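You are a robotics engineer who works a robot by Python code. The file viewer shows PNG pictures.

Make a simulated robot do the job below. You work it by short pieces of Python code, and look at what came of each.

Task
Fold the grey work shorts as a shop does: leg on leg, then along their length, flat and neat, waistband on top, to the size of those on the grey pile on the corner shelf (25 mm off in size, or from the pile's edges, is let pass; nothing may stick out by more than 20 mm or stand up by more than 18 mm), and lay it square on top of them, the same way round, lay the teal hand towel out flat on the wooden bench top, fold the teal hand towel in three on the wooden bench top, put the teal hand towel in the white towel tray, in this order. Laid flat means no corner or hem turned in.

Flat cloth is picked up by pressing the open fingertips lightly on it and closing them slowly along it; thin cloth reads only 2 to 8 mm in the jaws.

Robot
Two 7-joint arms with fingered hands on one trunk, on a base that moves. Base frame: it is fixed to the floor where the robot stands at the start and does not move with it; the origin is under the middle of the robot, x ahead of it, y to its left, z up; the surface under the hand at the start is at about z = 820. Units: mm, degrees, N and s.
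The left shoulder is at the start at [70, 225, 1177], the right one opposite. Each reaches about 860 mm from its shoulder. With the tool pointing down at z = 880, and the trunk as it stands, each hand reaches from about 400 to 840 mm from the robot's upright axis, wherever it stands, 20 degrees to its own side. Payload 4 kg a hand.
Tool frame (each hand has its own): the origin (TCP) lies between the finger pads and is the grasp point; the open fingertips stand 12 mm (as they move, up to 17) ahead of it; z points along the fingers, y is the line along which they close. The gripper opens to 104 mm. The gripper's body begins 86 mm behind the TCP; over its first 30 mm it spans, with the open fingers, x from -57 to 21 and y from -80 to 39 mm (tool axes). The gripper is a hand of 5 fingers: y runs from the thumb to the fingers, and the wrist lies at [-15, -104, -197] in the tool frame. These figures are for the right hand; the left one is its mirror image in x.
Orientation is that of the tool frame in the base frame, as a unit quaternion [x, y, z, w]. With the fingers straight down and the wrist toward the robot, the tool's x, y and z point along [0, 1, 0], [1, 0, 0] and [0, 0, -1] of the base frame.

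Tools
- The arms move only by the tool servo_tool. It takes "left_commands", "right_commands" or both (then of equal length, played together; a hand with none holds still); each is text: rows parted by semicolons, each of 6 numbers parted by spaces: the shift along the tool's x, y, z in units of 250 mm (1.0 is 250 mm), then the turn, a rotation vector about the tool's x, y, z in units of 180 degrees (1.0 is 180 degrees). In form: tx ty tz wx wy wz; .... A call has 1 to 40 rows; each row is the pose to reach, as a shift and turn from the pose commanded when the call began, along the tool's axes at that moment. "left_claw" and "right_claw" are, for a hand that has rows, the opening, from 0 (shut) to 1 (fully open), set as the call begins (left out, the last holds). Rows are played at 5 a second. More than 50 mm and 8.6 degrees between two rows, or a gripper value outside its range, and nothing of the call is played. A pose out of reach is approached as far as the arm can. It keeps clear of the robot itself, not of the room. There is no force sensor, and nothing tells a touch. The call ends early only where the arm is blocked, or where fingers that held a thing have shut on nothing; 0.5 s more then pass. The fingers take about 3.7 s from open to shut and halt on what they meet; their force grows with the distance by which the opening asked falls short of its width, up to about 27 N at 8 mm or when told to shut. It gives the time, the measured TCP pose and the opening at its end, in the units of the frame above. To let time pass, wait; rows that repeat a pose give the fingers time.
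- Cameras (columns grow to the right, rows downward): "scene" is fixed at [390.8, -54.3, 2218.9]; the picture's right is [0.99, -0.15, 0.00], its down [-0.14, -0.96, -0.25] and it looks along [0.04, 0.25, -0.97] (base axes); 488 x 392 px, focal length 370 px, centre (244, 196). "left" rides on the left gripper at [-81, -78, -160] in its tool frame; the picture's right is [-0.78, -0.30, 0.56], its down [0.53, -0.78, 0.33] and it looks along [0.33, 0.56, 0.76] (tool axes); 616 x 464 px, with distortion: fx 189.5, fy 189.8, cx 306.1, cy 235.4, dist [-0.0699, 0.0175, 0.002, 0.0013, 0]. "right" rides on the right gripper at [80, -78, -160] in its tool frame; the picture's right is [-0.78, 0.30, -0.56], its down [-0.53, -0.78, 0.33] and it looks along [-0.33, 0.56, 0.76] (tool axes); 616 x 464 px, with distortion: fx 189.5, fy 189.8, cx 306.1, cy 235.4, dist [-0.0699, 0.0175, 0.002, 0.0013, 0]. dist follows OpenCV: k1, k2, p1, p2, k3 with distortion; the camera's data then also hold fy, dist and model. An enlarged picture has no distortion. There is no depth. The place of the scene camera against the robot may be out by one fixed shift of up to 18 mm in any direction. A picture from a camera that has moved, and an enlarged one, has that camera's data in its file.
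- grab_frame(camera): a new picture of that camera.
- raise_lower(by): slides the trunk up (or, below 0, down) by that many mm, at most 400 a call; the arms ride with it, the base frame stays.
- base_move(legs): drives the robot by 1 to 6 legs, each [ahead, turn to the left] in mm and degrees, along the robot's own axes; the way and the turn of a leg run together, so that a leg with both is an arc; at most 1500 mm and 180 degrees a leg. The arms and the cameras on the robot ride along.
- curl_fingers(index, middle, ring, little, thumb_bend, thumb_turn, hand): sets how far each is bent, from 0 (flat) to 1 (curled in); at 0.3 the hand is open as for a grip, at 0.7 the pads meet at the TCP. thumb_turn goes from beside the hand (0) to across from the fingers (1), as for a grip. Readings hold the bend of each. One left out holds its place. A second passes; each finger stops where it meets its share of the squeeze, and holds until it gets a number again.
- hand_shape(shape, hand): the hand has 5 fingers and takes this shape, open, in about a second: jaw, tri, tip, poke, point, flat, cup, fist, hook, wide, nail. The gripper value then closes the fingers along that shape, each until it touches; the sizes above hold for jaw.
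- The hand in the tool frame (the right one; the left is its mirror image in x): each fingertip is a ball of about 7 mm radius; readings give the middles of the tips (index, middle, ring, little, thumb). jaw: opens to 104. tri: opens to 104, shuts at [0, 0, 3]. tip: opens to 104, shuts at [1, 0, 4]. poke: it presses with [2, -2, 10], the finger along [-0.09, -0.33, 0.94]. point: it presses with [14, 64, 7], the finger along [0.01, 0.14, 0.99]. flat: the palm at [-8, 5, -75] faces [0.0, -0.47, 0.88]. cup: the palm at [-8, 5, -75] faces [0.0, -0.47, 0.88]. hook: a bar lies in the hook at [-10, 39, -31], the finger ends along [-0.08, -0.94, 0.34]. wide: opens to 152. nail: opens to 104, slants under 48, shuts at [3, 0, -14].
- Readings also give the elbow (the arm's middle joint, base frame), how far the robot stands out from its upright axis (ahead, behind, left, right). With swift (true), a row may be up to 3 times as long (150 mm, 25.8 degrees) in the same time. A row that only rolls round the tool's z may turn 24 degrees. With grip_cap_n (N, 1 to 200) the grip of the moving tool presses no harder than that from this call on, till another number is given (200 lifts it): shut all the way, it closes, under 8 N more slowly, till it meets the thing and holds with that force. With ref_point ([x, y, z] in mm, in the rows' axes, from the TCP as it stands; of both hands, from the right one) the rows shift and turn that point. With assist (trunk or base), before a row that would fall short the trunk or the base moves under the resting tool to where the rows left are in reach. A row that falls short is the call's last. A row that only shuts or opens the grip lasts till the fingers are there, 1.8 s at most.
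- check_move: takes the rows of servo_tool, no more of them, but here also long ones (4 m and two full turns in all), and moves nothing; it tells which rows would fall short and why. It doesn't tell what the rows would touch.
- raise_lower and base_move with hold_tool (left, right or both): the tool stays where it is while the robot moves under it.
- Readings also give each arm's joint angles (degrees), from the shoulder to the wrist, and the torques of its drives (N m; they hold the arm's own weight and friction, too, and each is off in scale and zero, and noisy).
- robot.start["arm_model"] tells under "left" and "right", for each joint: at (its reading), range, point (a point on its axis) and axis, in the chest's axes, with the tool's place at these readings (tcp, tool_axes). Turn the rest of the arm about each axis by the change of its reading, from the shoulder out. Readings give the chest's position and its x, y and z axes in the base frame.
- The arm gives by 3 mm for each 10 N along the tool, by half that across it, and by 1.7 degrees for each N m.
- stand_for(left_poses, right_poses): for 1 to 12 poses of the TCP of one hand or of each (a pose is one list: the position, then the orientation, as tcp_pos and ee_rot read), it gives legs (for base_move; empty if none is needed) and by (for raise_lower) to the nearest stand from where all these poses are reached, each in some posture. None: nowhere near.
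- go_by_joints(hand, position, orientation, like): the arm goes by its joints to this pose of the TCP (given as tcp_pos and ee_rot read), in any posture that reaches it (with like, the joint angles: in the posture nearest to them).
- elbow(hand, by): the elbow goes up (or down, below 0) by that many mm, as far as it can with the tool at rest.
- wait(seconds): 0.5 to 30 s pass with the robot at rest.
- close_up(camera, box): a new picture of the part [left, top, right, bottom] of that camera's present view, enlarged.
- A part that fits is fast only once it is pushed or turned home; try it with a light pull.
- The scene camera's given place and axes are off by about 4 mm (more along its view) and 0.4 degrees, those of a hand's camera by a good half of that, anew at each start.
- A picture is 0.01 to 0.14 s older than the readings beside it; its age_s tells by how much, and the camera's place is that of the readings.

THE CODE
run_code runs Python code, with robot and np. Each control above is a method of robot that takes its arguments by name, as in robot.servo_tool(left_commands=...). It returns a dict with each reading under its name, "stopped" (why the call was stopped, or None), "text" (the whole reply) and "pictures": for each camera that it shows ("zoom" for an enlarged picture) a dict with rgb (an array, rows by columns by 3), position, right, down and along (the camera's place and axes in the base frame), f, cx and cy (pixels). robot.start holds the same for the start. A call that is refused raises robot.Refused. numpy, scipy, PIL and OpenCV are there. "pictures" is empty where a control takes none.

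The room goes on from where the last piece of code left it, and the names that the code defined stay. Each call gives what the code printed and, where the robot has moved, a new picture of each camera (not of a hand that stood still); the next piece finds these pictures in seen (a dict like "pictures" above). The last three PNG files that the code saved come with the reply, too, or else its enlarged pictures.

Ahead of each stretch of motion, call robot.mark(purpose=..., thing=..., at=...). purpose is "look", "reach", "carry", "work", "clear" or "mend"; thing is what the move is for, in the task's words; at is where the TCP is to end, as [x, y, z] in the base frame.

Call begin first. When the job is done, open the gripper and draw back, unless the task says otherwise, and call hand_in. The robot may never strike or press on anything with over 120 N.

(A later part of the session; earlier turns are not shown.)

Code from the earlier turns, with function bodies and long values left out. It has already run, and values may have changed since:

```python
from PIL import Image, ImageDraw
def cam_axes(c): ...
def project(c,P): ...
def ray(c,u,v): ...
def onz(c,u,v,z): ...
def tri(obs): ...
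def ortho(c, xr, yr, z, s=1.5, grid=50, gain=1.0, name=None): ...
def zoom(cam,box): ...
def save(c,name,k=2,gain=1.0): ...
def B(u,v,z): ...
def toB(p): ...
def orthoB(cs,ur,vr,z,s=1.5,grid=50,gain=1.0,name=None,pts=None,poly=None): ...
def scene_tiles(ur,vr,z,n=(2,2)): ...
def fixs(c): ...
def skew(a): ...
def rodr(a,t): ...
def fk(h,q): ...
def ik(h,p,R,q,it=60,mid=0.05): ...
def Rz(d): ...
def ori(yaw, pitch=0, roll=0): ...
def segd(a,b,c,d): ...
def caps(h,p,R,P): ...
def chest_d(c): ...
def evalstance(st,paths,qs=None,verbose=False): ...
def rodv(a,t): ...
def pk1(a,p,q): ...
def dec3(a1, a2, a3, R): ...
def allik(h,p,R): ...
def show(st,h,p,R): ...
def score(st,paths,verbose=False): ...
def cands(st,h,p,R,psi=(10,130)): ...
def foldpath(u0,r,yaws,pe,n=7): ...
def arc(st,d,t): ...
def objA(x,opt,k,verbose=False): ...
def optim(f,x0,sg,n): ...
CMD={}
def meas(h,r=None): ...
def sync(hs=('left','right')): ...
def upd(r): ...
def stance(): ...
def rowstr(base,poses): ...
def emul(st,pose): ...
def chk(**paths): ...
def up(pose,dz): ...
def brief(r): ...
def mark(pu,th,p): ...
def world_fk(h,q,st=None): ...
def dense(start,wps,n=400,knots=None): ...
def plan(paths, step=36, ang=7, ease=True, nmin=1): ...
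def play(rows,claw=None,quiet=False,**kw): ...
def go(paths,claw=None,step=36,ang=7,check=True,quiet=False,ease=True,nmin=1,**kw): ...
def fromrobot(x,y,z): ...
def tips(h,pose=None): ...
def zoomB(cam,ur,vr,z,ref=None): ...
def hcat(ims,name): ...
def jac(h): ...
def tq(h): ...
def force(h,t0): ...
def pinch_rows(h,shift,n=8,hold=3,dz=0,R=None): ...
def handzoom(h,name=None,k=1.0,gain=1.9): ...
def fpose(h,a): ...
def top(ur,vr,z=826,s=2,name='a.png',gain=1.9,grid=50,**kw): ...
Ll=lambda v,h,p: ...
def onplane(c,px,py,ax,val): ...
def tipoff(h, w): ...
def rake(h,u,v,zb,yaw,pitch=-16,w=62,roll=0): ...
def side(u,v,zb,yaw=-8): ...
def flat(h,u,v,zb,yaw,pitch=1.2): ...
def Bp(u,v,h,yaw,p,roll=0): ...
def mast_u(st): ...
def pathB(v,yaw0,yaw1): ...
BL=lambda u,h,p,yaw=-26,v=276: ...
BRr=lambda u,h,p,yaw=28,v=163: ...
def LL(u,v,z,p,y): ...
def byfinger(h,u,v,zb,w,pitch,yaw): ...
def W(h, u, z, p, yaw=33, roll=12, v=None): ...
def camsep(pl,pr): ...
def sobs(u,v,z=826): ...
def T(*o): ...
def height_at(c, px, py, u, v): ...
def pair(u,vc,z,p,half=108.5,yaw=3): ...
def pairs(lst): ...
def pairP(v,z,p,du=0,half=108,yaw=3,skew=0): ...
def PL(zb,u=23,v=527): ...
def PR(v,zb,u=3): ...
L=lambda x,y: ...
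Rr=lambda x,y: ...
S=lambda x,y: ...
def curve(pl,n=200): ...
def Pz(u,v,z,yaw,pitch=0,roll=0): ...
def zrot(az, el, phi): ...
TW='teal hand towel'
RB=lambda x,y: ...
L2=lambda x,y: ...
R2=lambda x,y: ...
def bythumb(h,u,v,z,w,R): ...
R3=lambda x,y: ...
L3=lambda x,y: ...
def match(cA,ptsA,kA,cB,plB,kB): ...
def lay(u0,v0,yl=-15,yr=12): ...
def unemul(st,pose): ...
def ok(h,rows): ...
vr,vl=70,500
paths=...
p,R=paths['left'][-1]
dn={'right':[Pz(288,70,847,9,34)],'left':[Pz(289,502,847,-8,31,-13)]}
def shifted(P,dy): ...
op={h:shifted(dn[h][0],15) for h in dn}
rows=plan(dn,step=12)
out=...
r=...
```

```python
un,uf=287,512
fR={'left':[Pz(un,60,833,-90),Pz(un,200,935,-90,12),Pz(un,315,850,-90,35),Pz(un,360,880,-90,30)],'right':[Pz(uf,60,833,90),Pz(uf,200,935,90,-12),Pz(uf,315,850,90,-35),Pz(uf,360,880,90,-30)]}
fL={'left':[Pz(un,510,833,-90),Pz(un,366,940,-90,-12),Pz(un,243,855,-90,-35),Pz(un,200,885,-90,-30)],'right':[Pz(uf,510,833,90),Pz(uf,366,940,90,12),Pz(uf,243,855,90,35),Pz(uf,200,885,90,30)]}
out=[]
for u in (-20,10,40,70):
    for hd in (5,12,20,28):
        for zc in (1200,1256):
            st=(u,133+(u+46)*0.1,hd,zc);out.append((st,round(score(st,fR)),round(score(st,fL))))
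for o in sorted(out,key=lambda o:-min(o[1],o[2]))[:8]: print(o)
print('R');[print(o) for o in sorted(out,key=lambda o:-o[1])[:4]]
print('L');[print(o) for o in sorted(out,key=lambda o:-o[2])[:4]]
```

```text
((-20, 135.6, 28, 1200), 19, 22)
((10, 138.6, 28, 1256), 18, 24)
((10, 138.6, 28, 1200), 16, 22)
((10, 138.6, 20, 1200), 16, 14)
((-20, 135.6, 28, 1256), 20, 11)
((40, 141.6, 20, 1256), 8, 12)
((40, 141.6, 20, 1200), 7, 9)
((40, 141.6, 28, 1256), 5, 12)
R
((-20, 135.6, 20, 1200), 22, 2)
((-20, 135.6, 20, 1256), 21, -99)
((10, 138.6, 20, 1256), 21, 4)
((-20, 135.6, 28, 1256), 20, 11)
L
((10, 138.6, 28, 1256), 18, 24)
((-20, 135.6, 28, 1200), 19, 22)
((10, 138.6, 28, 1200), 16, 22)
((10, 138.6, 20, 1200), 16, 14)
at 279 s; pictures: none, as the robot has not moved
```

```python
mark('reach',TW,B(287,510,833))
r=upd(robot.base_move(legs=[[51,21.5]],hold_tool='left'));brief(r)
print(r['text'][:300])
```

```text
t 283.8 stopped None stance [   3.3  147.7   27.4 1256.5]
  left [276.4 547.4 884.4] dcmd [ 0.6  1.2 -0.3] w 37.2 q [12.7, 74.4, -49.2, 112.1, -43.6, 14.6, 101.1] elb [-151.  674. 1159.]
  right [358.1 160.9 877.7] dcmd [ 69.8 146.9   0.3] w 35.3 q [-16.0, 57.1, -55.4, 136.9, -56.6, -53.6, 86.7] elb [ 255. -277. 1068.]
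t: 283.8
left_tcp_pos: [481.8, 379.3, 884.4]
left_ee_rot: [0.91, 0.35, 0.041, 0.217]
left_grip_width: 37.2
left_shape: jaw
left_bend: [0.56, 0.56, 0.56, 0.56, 0.55, 1.0]
left_fingertips: [[-6.0, 25.3, 4.7], [11.3, 25.2, 3.4], [26.8, 25.3, 0.3], [43.0, 28.2, -11.7], [0.4, -25.8, 2.7]]
left_joint angl
at 284 s; pictures: scene, right
```

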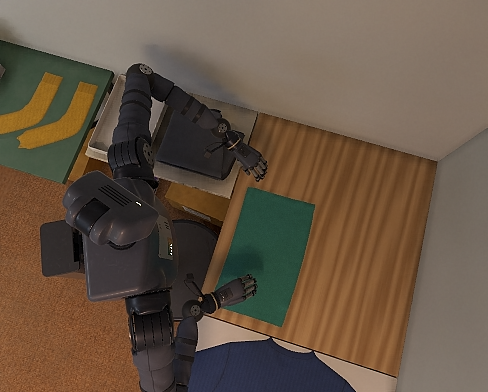

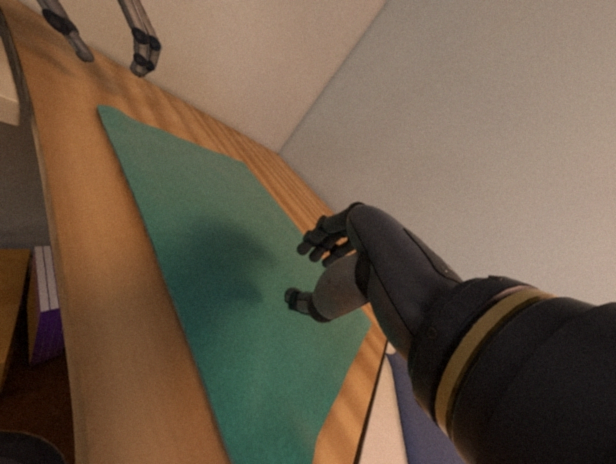

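```python
sync()
print(np.round(toB(CMD['left'][0])),np.round(toB(CMD['right'][0])))
fL={'left':[Pz(un,508,833,-90),Pz(un,366,940,-90,-12),Pz(un,250,855,-90,-35),Pz(un,205,885,-90,-30)],'right':[Pz(uf,512,833,90),Pz(uf,366,940,90,12),Pz(uf,250,855,90,35),Pz(uf,205,885,90,30)]}
score(stance(),fL,True);score(stance(),fR,True)
for y1,p1 in [(-20,5),(-12,5),(-5,5),(-5,-3)]:
    paths={'left':[Pz(282,535,895,y1,p1,0),Pz(286,520,888,-48,-2),Pz(un,508,866,-90,3)],
       'right':[Pz(410,270,905,55,22),Pz(470,410,905,75,8),Pz(uf,512,866,90,-3)]}
    rows=plan(paths,step=36,ang=7.5)
    probe=[Pz(un,508,900,-45,0),Pz(un+60,480,950,20,0),Pz(un+60,480,950,50,0)]
    print(y1,p1,len(rows['left']),ok('left',rows['left']+probe),ok('left',rows['left']+fL['left']))
```

```text
[276. 547. 884.] [358. 161. 878.]
0 left 51 96 [ 64.  51. -94.  93. 112. -60. -90.]
0 right 23 60 [ 58.   1. -70.  48.  69. -47. -26.]
  arms 95
1 left 25 60 [ 48.  33. -62. 119.  78. -89. -42.]
1 right 48 42 [ 36.  25. -38.  96.  61. -64. -24.]
  arms 97
2 left 28 72 [ 61.   5. -98. 106.  59. -87. -14.]
2 right 52 42 [  6.  31. -15.  92.  98. -51. -75.]
  arms 97
3 left 24 66 [ 59.   1. -92. 107.  61. -90. -12.]
3 right 43 30 [  1.  24.   2. 101.  84. -69. -66.]
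  arms 97
0 left 19 36 [ 32.  -4. -81.  95.  51. -70. -32.]
0 right 40 54 [ -5.  43.  -0. 104.  73. -73. -56.]
  arms 97
1 left 28 30 [ 26.  12. -51. 116.  69. -86. -45.]
1 right 35 66 [ 45.  49. -51. 109.  70. -76. -15.]
  arms 97
2 left 45 60 [ 28.  34. -58.  91. 116. -70. -93.]
2 right 41 90 [ 73.  18. -96.  72.  78. -72.  -6.]
  arms 97
3 left 44 66 [ 34.  41. -58.  96. 117. -71. -89.]
3 right 37 84 [ 73.  14. -90.  69.  76. -73.  -7.]
  arms 97
-20 5 15 (True, 'every row is in reach') (True, 'every row is in reach')
-12 5 16 (True, 'every row is in reach') (True, 'every row is in reach')
-5 5 17 (True, 'every row is in reach') (True, 'every row is in reach')
-5 -3 18 (True, 'every row is in reach') (True, 'every row is in reach')
at 284 s; pictures: scene
```

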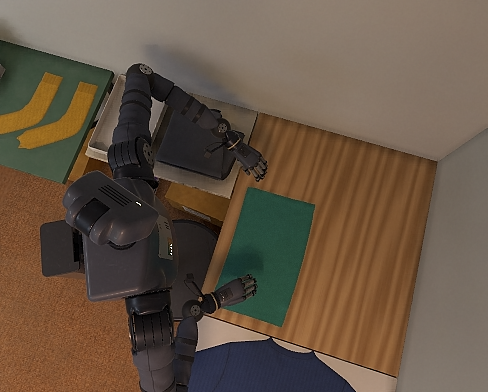

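```python
paths={'left':[Pz(282,535,895,-20,5,0),Pz(286,520,888,-50,-2),Pz(un,508,862,-90,3)],
       'right':[Pz(410,270,905,55,22),Pz(470,410,905,75,8),Pz(uf,512,862,90,-3)]}
r=go(paths,claw={'left':50/104,'right':50/104},step=36,ang=7.5)
HZ={}
for h in ('left','right'):
    c=zoom(h,[215,165,405,345] if h=='left' else [211,165,401,345]);HZ[h]=c
orthoB(HZ['left'],(230,350),(440,570),825,s=4,grid=10,gain=1.9,name='l.png')
orthoB(HZ['right'],(450,570),(440,570),825,s=4,grid=10,gain=1.9,name='r.png')
hcat([Image.open('l.png'),Image.open('r.png')],'h.png')
```

```text
t 287.6 stopped None stance [   3.3  147.6   27.4 1256.5]
  left [286.9 507.7 862. ] dcmd [-0.1 -0.3  0. ] w 50.2 q [33.6, 44.3, -45.4, 94.4, -86.9, 86.6, 95.7] elb [  -7.  643. 1059.]
  right [511.4 511.4 861.8] dcmd [-0.6 -0.6 -0.2] w 48.3 q [62.4, 1.1, -73.3, 50.0, 70.4, -51.4, -20.7] elb [ 425.  128. 1108.]
at 288 s; pictures: scene, right, left, l.png, r.png, h.png
```

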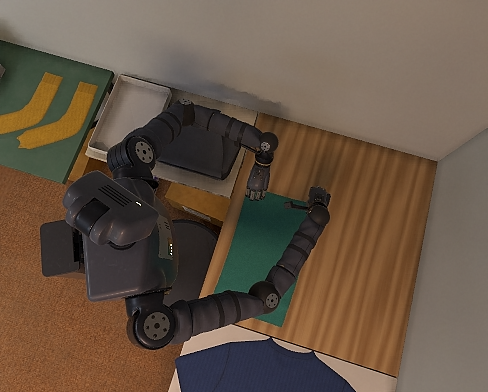

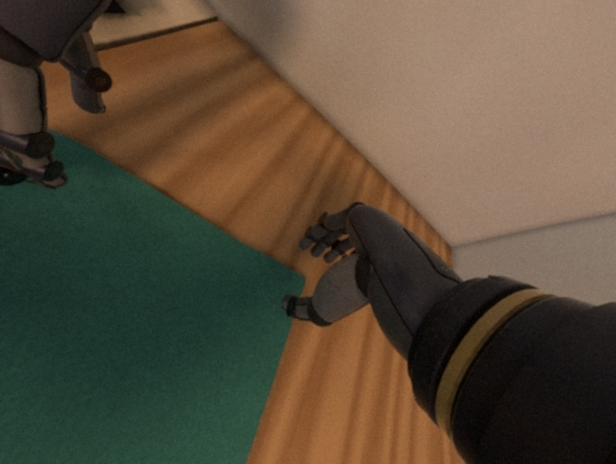

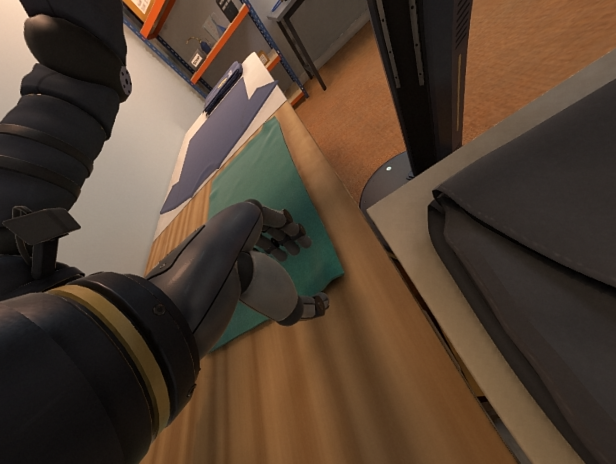

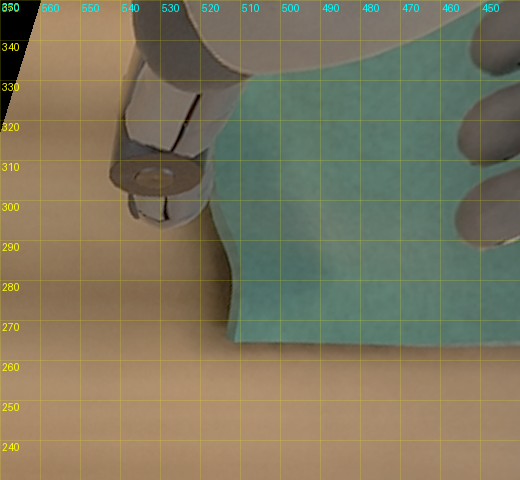

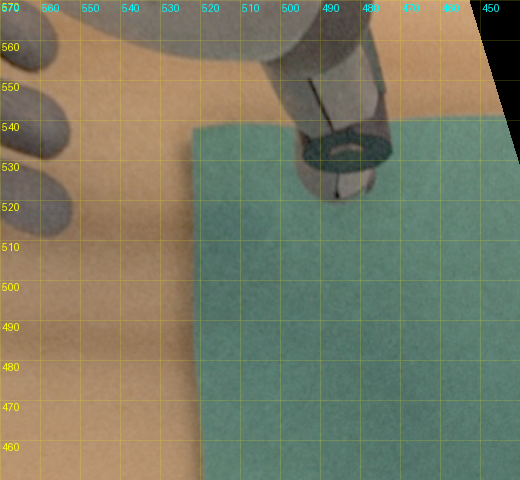

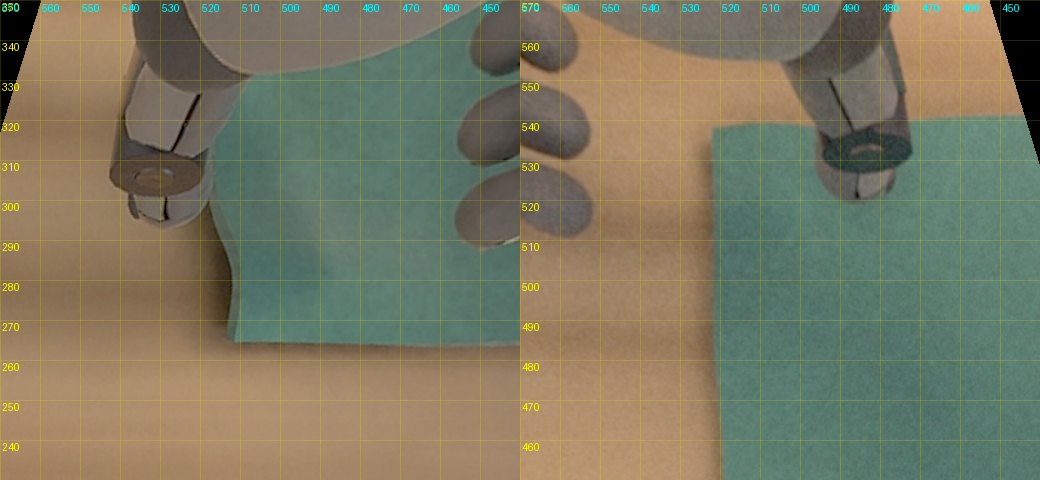

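```python
r=go({'left':[Pz(un,508,832.3,-90,3)],'right':[Pz(uf,513,832.5,90,-3)]},step=15)
print(tips('left'),tips('right'))
r=play({'left':pinch_rows('left',21,n=8,hold=3,dz=-0.5),'right':pinch_rows('right',-21,n=8,hold=3,dz=-0.5)},claw={'left':0,'right':0},grip_cap_n=20)
hcat([handzoom('left'),handzoom('right')],'h.png')
```

```text
t 288.9 stopped None stance [   2.9  147.2   27.4 1256.6]
  left [287.7 507.7 833.5] dcmd [ 0.7 -0.3  1.2] w 50.2 q [32.2, 42.8, -46.7, 90.7, -88.5, 84.5, 92.4] elb [  -7.  637. 1051.]
  right [511.9 512.8 833.9] dcmd [-0.1 -0.2  1.4] w 48.3 q [60.3, -1.3, -72.7, 44.2, 70.9, -48.5, -25.1] elb [ 413.  136. 1099.]
[[281.68308266 475.69095274 830.89368953]
 [298.87869103 475.64210887 832.34925373]
 [314.46981523 476.58994405 835.65204867]
 [331.23348834 474.22511645 846.73567868]
 [287.66320247 540.87666566 829.11577017]] [[505.88738599 544.90011239 828.81734499]
 [522.68779636 545.06490159 828.51892237]
 [539.38533283 545.13599618 832.4300886 ]
 [554.98050415 547.27391706 843.74821238]
 [511.90764784 480.57507721 832.07714508]]
t 291.5 stopped None stance [   2.3  146.8   27.4 1256.5]
  left [287.4 485.3 835.6] dcmd [ 0.4 -1.7  3.8] w 0.0 q [31.6, 42.0, -47.4, 93.8, -89.6, 83.3, 95.5] elb [  -6.  633. 1047.]
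  right [511.7 491.6 834. ] dcmd [-0.3 -0.4  2. ] w 0.0 q [59.1, 3.6, -73.2, 51.8, 69.3, -49.4, -21.8] elb [ 424.  111. 1092.]
at 292 s; pictures: scene, right, left, h.png
```

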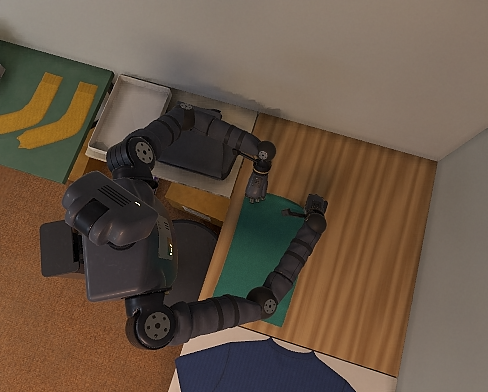

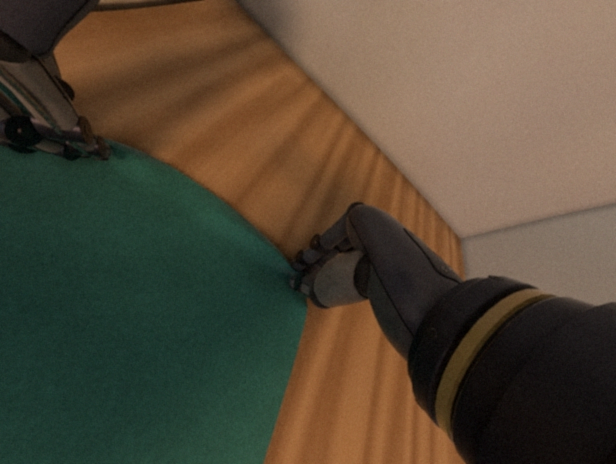

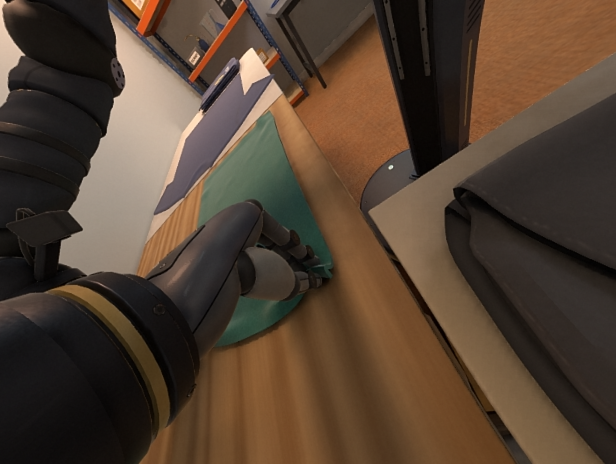

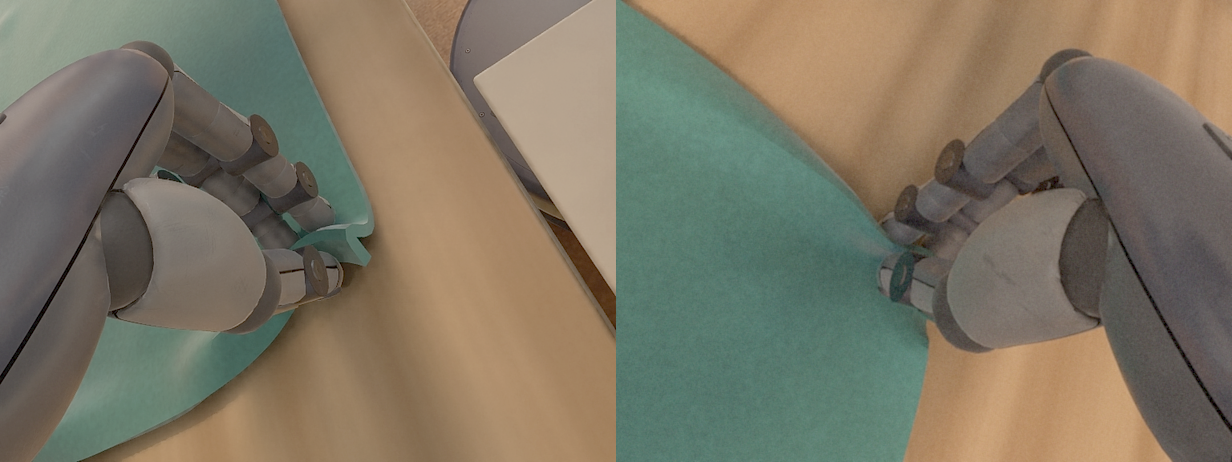

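```python
paths={'left':[Pz(un,455,872,-90,0),Pz(un-1,410,915,-90,-6),Pz(un-1,365,932,-90,-14),Pz(un-1,315,905,-90,-24),Pz(un-1,270,862,-90,-34)],
       'right':[Pz(uf,459,872,90,0),Pz(uf+1,412,915,90,6),Pz(uf+1,366,932,90,14),Pz(uf+1,314,905,90,24),Pz(uf+1,269,862,90,34)]}
mark('work',TW,B(uf,259,851))
r=go(paths,step=20,ang=5)
top((200,620),(-20,560),z=830,s=1.8,name='t.png')
hcat([handzoom('left'),handzoom('right')],'h.png')
```

```text
t 295.4 stopped None stance [   3.4  147.9   27.4 1257.3]
  left [286.5 270.1 861.8] dcmd [ 0.5  0.1 -0.2] w 0.0 q [43.7, 8.7, -80.2, 109.2, -132.4, 101.3, 153.6] elb [ 152.  512. 1022.]
  right [513.7 268.4 861.9] dcmd [ 0.7 -0.6 -0.1] w 0.0 q [20.3, 46.2, -43.7, 92.5, 119.3, -31.5, -79.6] elb [ 359. -179. 1039.]
at 295 s; pictures: scene, right, left, t.png, h.png
```

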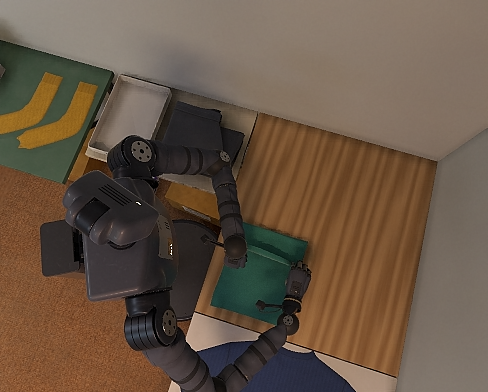

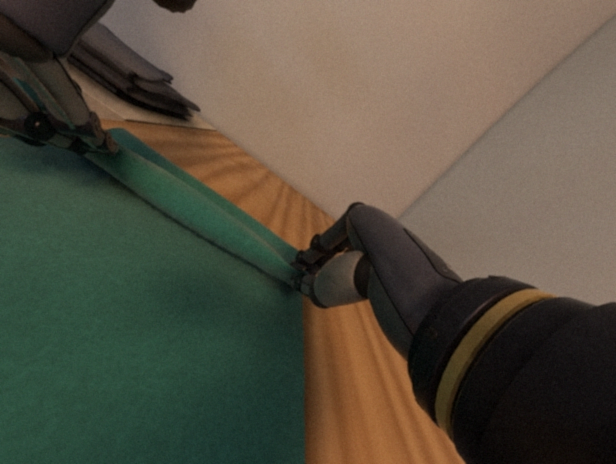

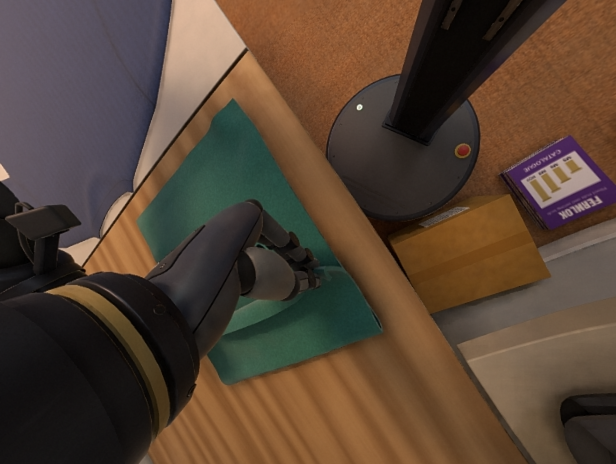

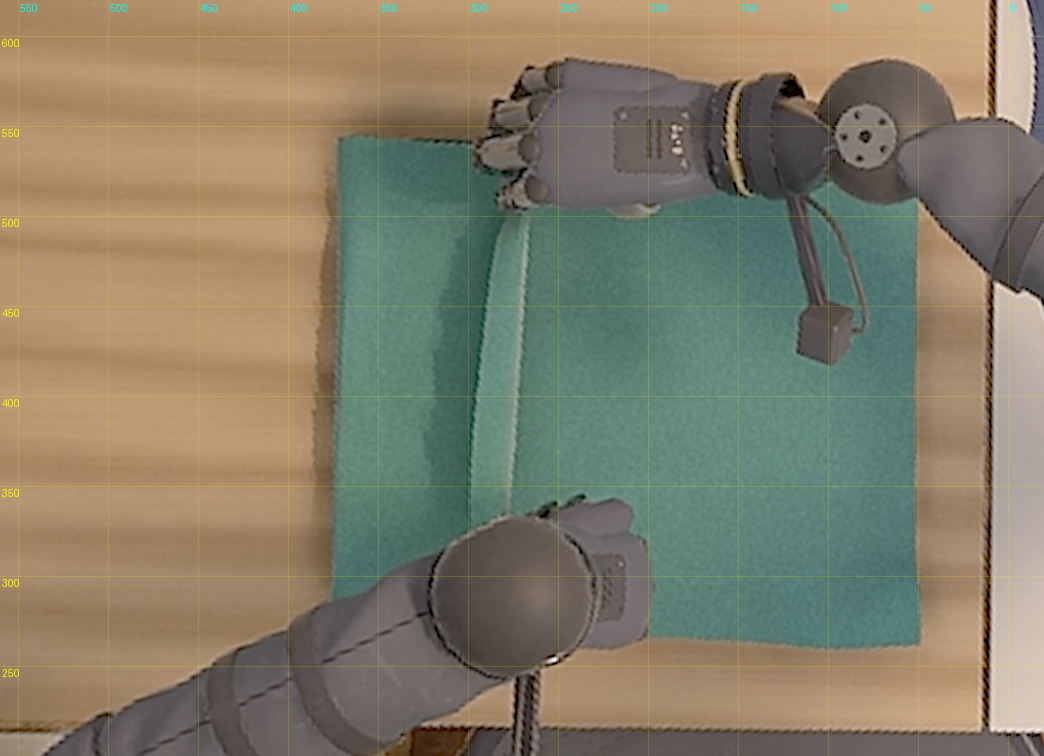

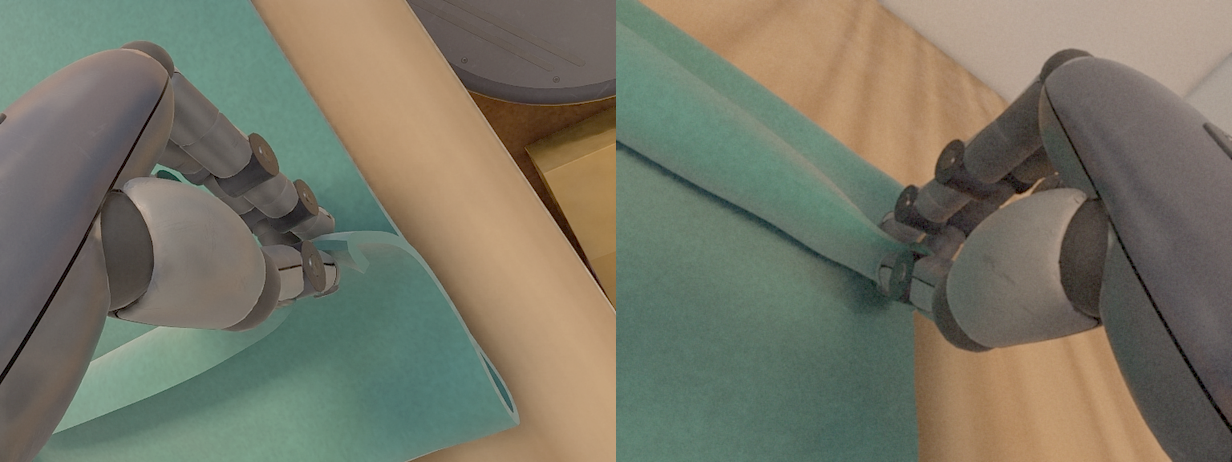

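```python
dn={'left':[Pz(un-1,258,853,-90,-36),Pz(un-1,246,848,-90,-37)],'right':[Pz(uf+1,260,853,90,38),Pz(uf+1,252,848,90,42)]}
r=go(dn,step=8)
top((200,620),(130,430),z=830,s=2,name='t0.png')
P={h:dn[h][-1] for h in dn}
r=play({'left':[shifted(P['left'],-10*k/4) for k in (1,2,3,4,4,4)],'right':[shifted(P['right'],10*k/4) for k in (1,2,3,4,4,4)]},claw={'left':26/104,'right':26/104})
top((200,620),(130,430),z=830,s=2,name='t1.png')
hcat([Image.open('t0.png'),Image.open('t1.png')],'t.png')
hcat([handzoom('left'),handzoom('right')],'h.png')
```

```text
t 296.9 stopped None stance [   3.5  147.6   27.4 1257.3]
  left [286.4 245.5 848. ] dcmd [ 0.4 -0.5  0. ] w 0.0 q [42.9, 3.5, -83.7, 104.6, -135.7, 102.1, 155.8] elb [ 163.  484. 1017.]
  right [513.2 252.  847.8] dcmd [ 0.2 -0.  -0.2] w 0.0 q [10.9, 40.8, -31.9, 86.5, 129.6, -40.2, -97.3] elb [ 322. -174. 1009.]
t 298.2 stopped None stance [   3.6  147.4   27.4 1257.3]
  left [286.  253.9 853.8] dcmd [ 0.  -0.1 -0.2] w 25.1 q [43.3, 4.8, -83.0, 106.1, -135.0, 102.8, 155.6] elb [ 162.  491. 1019.]
  right [513.7 259.  854.5] dcmd [ 0.7 -0.5 -0.2] w 28.1 q [11.9, 40.8, -32.7, 87.4, 128.7, -39.2, -95.5] elb [ 326. -172. 1010.]
at 298 s; pictures: scene, right, left, t1.png, t.png, h.png
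```

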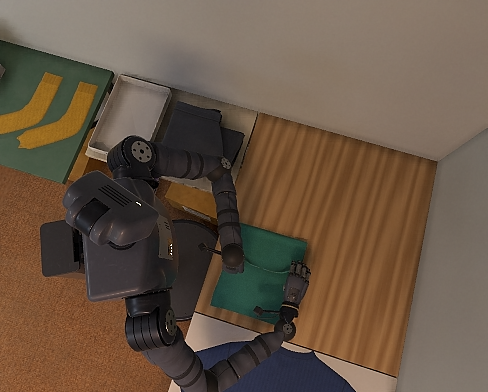

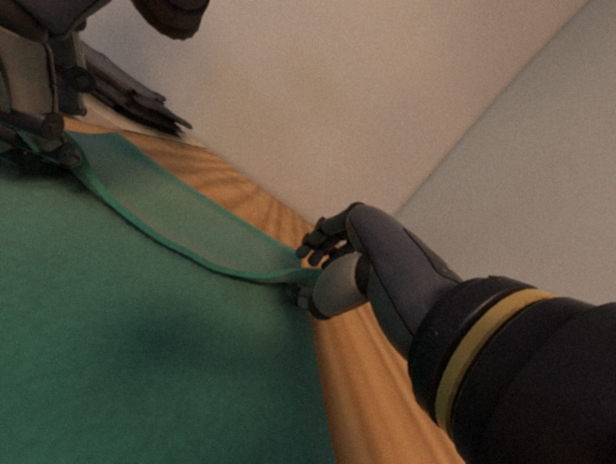

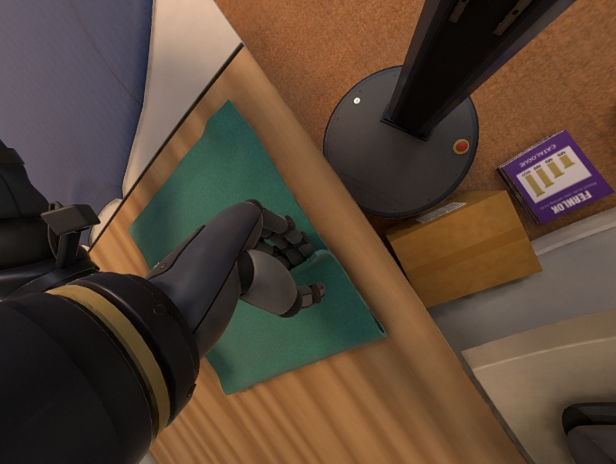

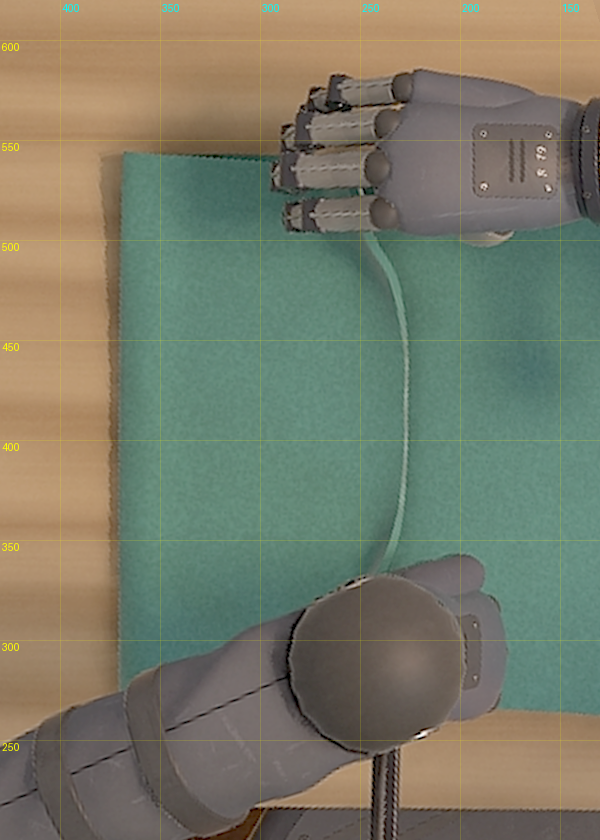

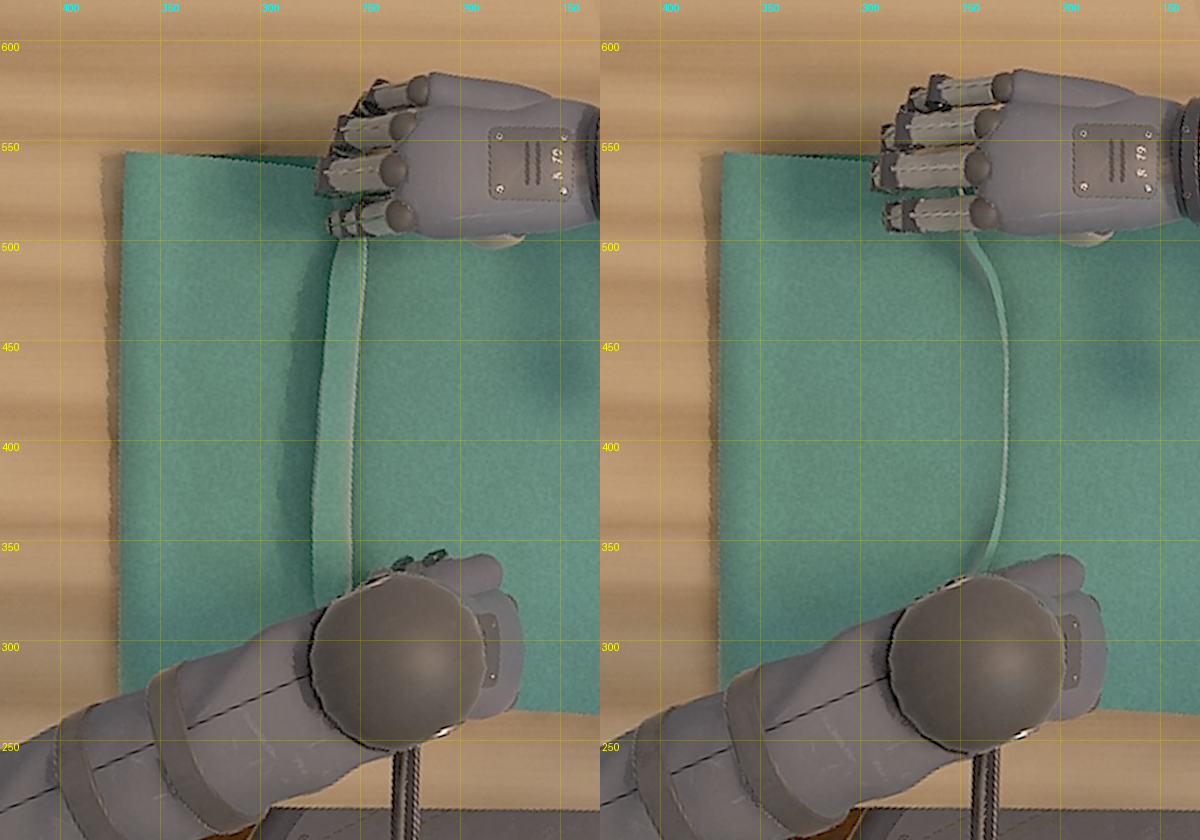

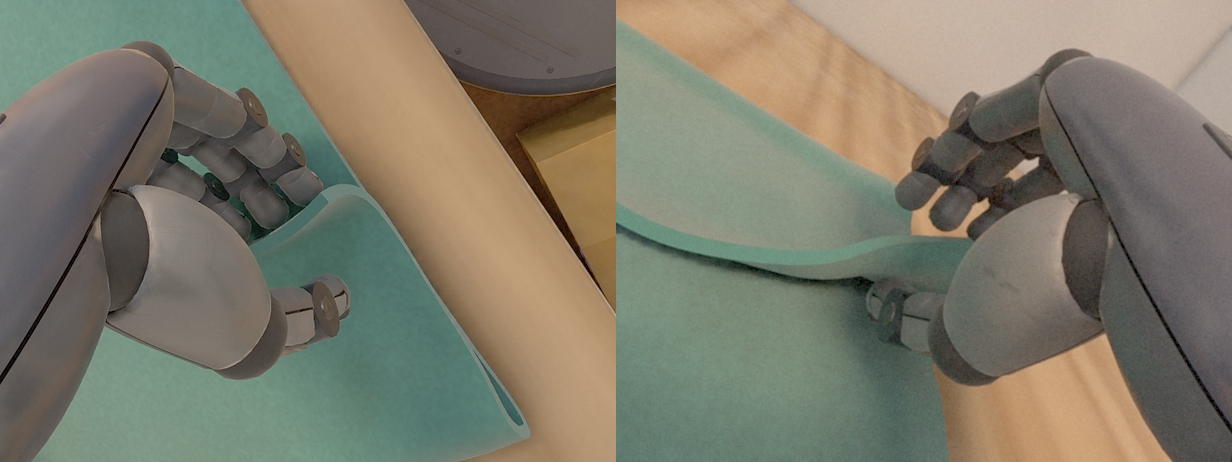

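```python
mark('clear',TW,B(uf,190,850))
r=go({'left':[Pz(un-1,232,849,-90,-24),Pz(un-1,203,845,-90,-13),Pz(un-1,185,849,-90,-9)],
      'right':[Pz(uf+1,234,849,90,25),Pz(uf+1,203,845,90,13),Pz(uf,185,849,90,9)]},step=12,ang=5,ease=False)
un2,uf2=285,505
mark('reach',TW,B(uf2,58,833))
r=go({'left':[Pz(un2,120,868,-90,-5),Pz(un2,58,860,-90,-3)],'right':[Pz(uf2+3,120,868,90,5),Pz(uf2,58,860,90,3)]},claw={'left':50/104,'right':50/104},step=26)
top((200,620),(-20,430),z=830,s=2,name='t.png')
for h in ('left','right'):
    c=zoom(h,[215,165,405,345] if h=='left' else [211,165,401,345]);HZ[h]=c
hcat([orthoB(HZ['left'],(230,350),(0,130),825,s=4,grid=10,gain=1.9),orthoB(HZ['right'],(450,570),(0,130),825,s=4,grid=10,gain=1.9)],'h.png')
c=zoomB('left',(250,550),(200,380),832)[1];save(c,'l.png',1.5,1.9)
```

```text
t 300.9 stopped None stance [   3.6  147.5   27.4 1256. ]
  left [286.1 185.  848.8] dcmd [ 0.1 -0.  -0.2] w 25.1 q [34.9, 9.1, -73.9, 107.6, -126.5, 83.0, 146.2] elb [118. 497. 989.]
  right [511.9 185.5 848.6] dcmd [-0.1  0.5 -0.4] w 28.1 q [36.3, 60.6, -63.3, 102.8, 90.2, -34.5, -40.3] elb [ 397. -215. 1118.]
t 302.8 stopped None stance [   3.6  147.4   27.4 1256.2]
  left [284.5  57.6 859.5] dcmd [-0.5 -0.4 -0.5] w 47.9 q [37.5, -5.9, -83.7, 97.8, -128.3, 73.7, 155.7] elb [165. 423. 999.]
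  right [504.4  57.7 860.2] dcmd [-0.6 -0.3  0.2] w 49.8 q [28.9, 79.1, -60.4, 108.4, 106.0, -34.3, -56.7] elb [ 358. -283. 1192.]
at 303 s; pictures: scene, right, left, t.png, h.png, l.png
```

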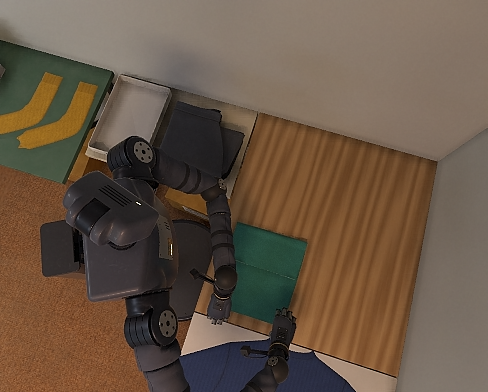

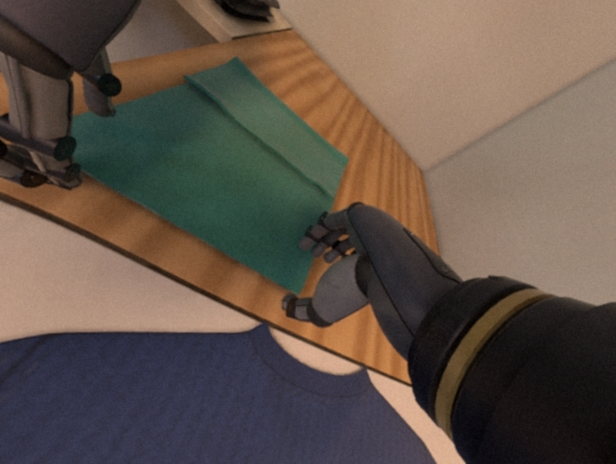

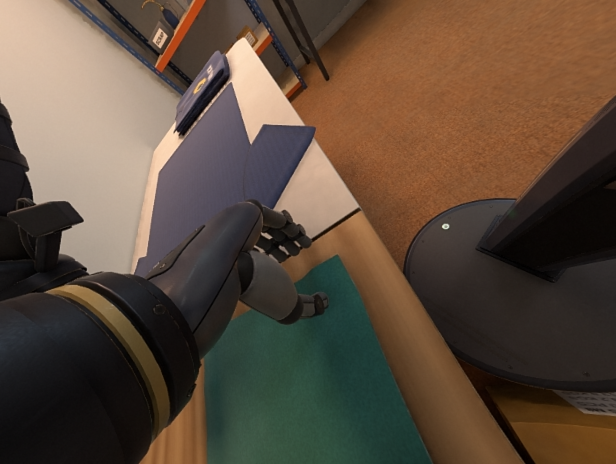

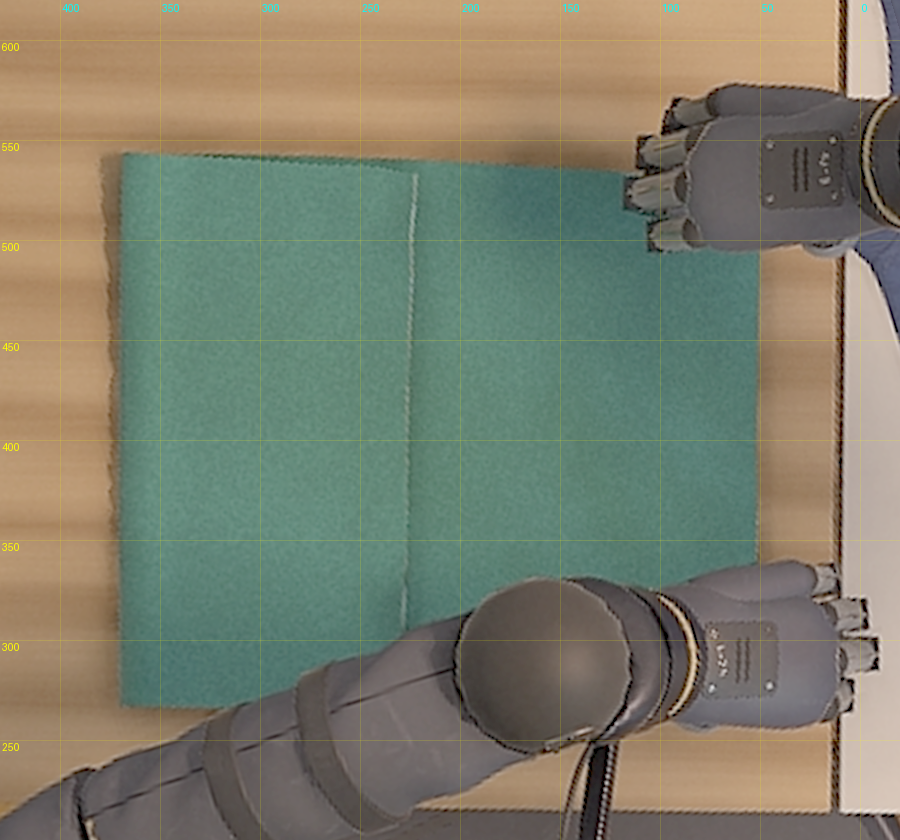

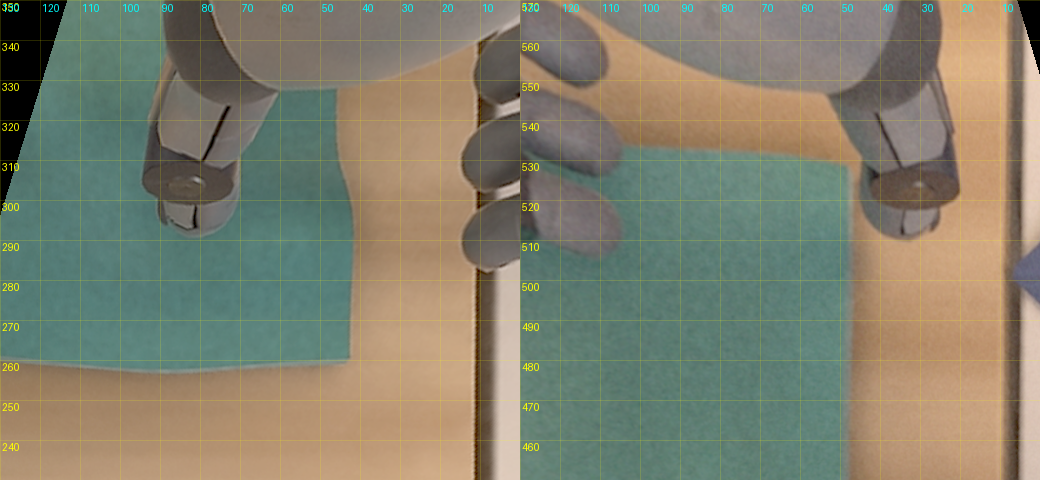

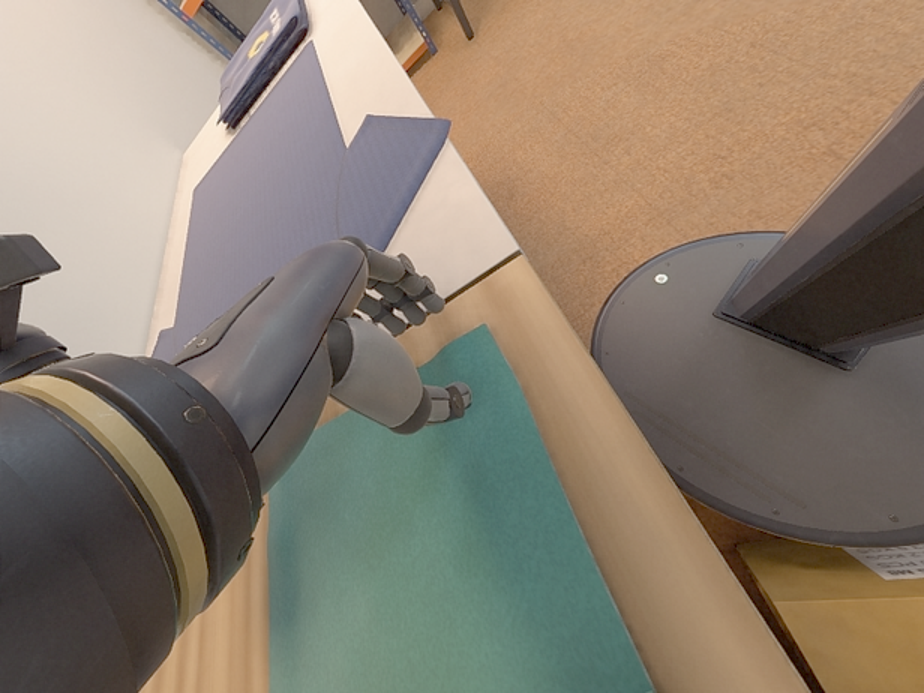

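```python
un2,uf2=284,505
r=go({'left':[Pz(un2,55,832.5,-90,-3)],'right':[Pz(uf2,57,832.3,90,3)]},step=15)
r=play({'left':pinch_rows('left',-20,n=8,hold=3,dz=-0.5),'right':pinch_rows('right',21,n=8,hold=3,dz=-0.5)},claw={'left':0,'right':0},grip_cap_n=20)
hcat([handzoom('left'),handzoom('right')],'h.png')
paths={'left':[Pz(un2+1,108,874,-90,4),Pz(un2+3,158,922,-90,14),Pz(un2+5,208,942,-90,24),Pz(un2+7,265,915,-90,33),Pz(un2+9,318,868,-90,40)],
       'right':[Pz(uf2+1,110,874,90,-4),Pz(uf2+3,160,922,90,-14),Pz(uf2+5,210,942,90,-24),Pz(uf2+7,267,915,90,-32),Pz(uf2+9,320,868,90,-37)]}
rows=plan(paths,step=20,ang=5)
r=chk(left=rows['left']+[Pz(un2+9,340,856,-90,42),Pz(un2+9,400,860,-90,15)],right=rows['right']+[Pz(uf2+9,345,856,90,-38),Pz(uf2+9,400,860,90,-15)])
```

```text
t 303.9 stopped None stance [   2.9  147.6   27.4 1256.9]
  left [283.7  54.7 834.3] dcmd [-0.3 -0.3  1.8] w 47.9 q [38.8, -5.4, -87.9, 94.6, -127.3, 67.7, 155.5] elb [ 167.  429. 1003.]
  right [504.7  57.8 833.7] dcmd [-0.3  0.8  1.4] w 50.2 q [27.2, 76.2, -61.3, 104.9, 106.3, -32.7, -59.9] elb [ 361. -276. 1176.]
t 306.5 stopped None stance [   2.1  147.8   27.4 1256.7]
  left [282.4  74.  834.5] dcmd [-1.6 -1.   2.5] w 0.0 q [39.3, -2.4, -87.2, 97.0, -126.4, 68.0, 154.6] elb [ 163.  446. 1003.]
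  right [504.4  79.4 835. ] dcmd [-0.6  1.4  3.2] w 0.0 q [29.1, 73.6, -61.9, 105.3, 101.0, -33.2, -54.1] elb [ 367. -268. 1165.]
every row is in reach
at 307 s; pictures: scene, right, left, h.png
```

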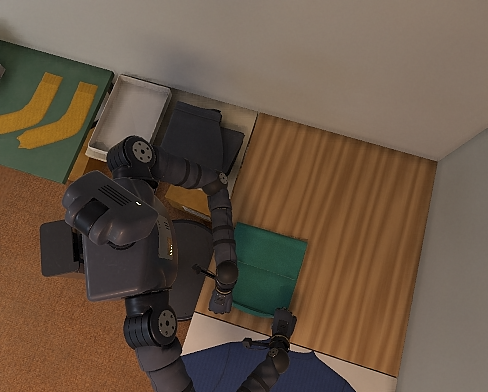

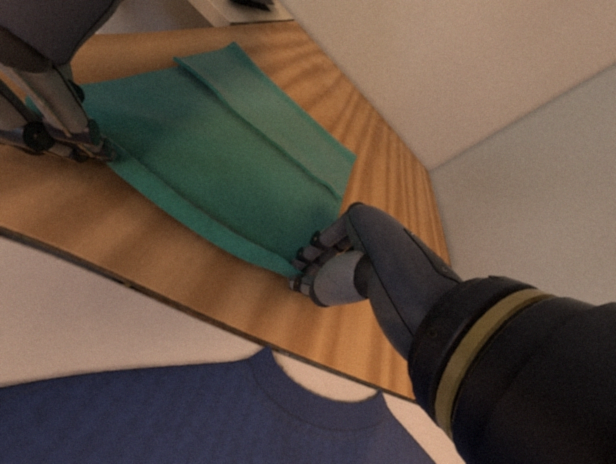

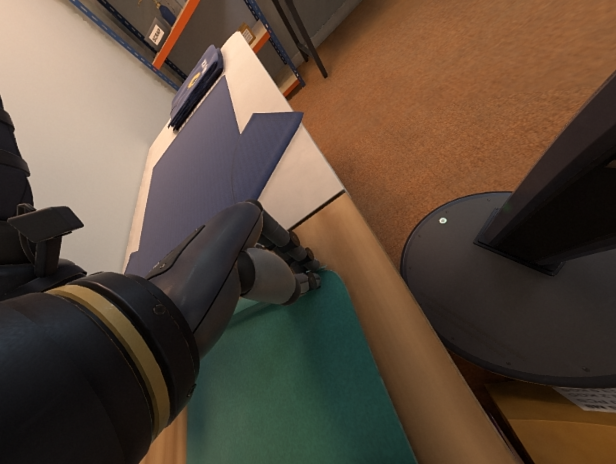

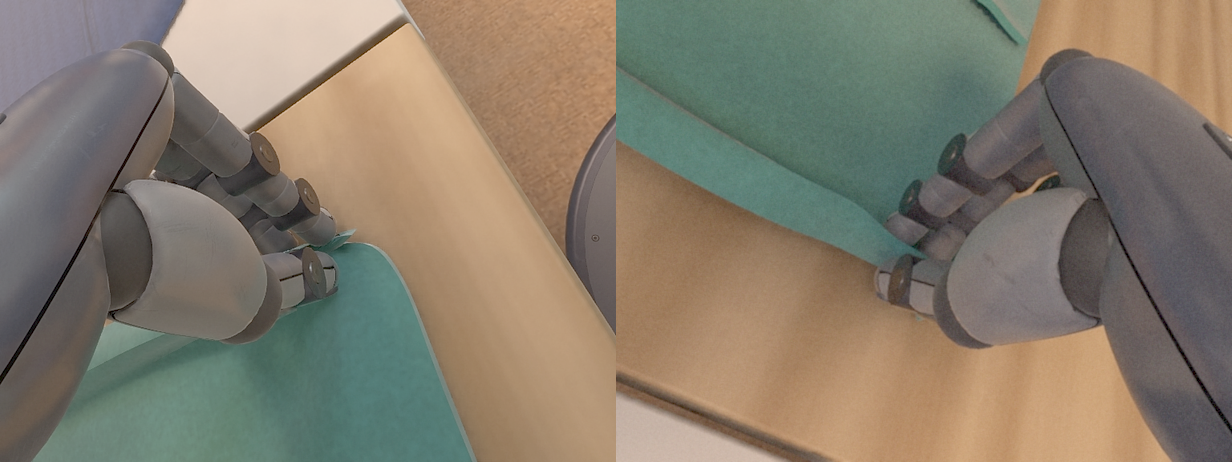

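```python
mark('work',TW,B(uf2+9,345,856))
r=play(rows)
top((200,620),(130,480),z=835,s=2.2,name='t.png')
hcat([handzoom('left'),handzoom('right')],'h.png')
```

```text
t 310.7 stopped None stance [   3.5  147.7   27.4 1256.9]
  left [292.8 318.3 867.9] dcmd [-0.2  0.3 -0.1] w 0.0 q [26.1, 32.7, -52.5, 89.6, -61.1, 74.2, 86.2] elb [   8.  589. 1005.]
  right [513.5 320.6 867.9] dcmd [-0.5  0.6 -0.1] w 0.0 q [63.5, 15.0, -76.9, 70.0, 64.0, -86.6, -9.6] elb [ 459.   55. 1116.]
at 311 s; pictures: scene, right, left, t.png, h.png
```

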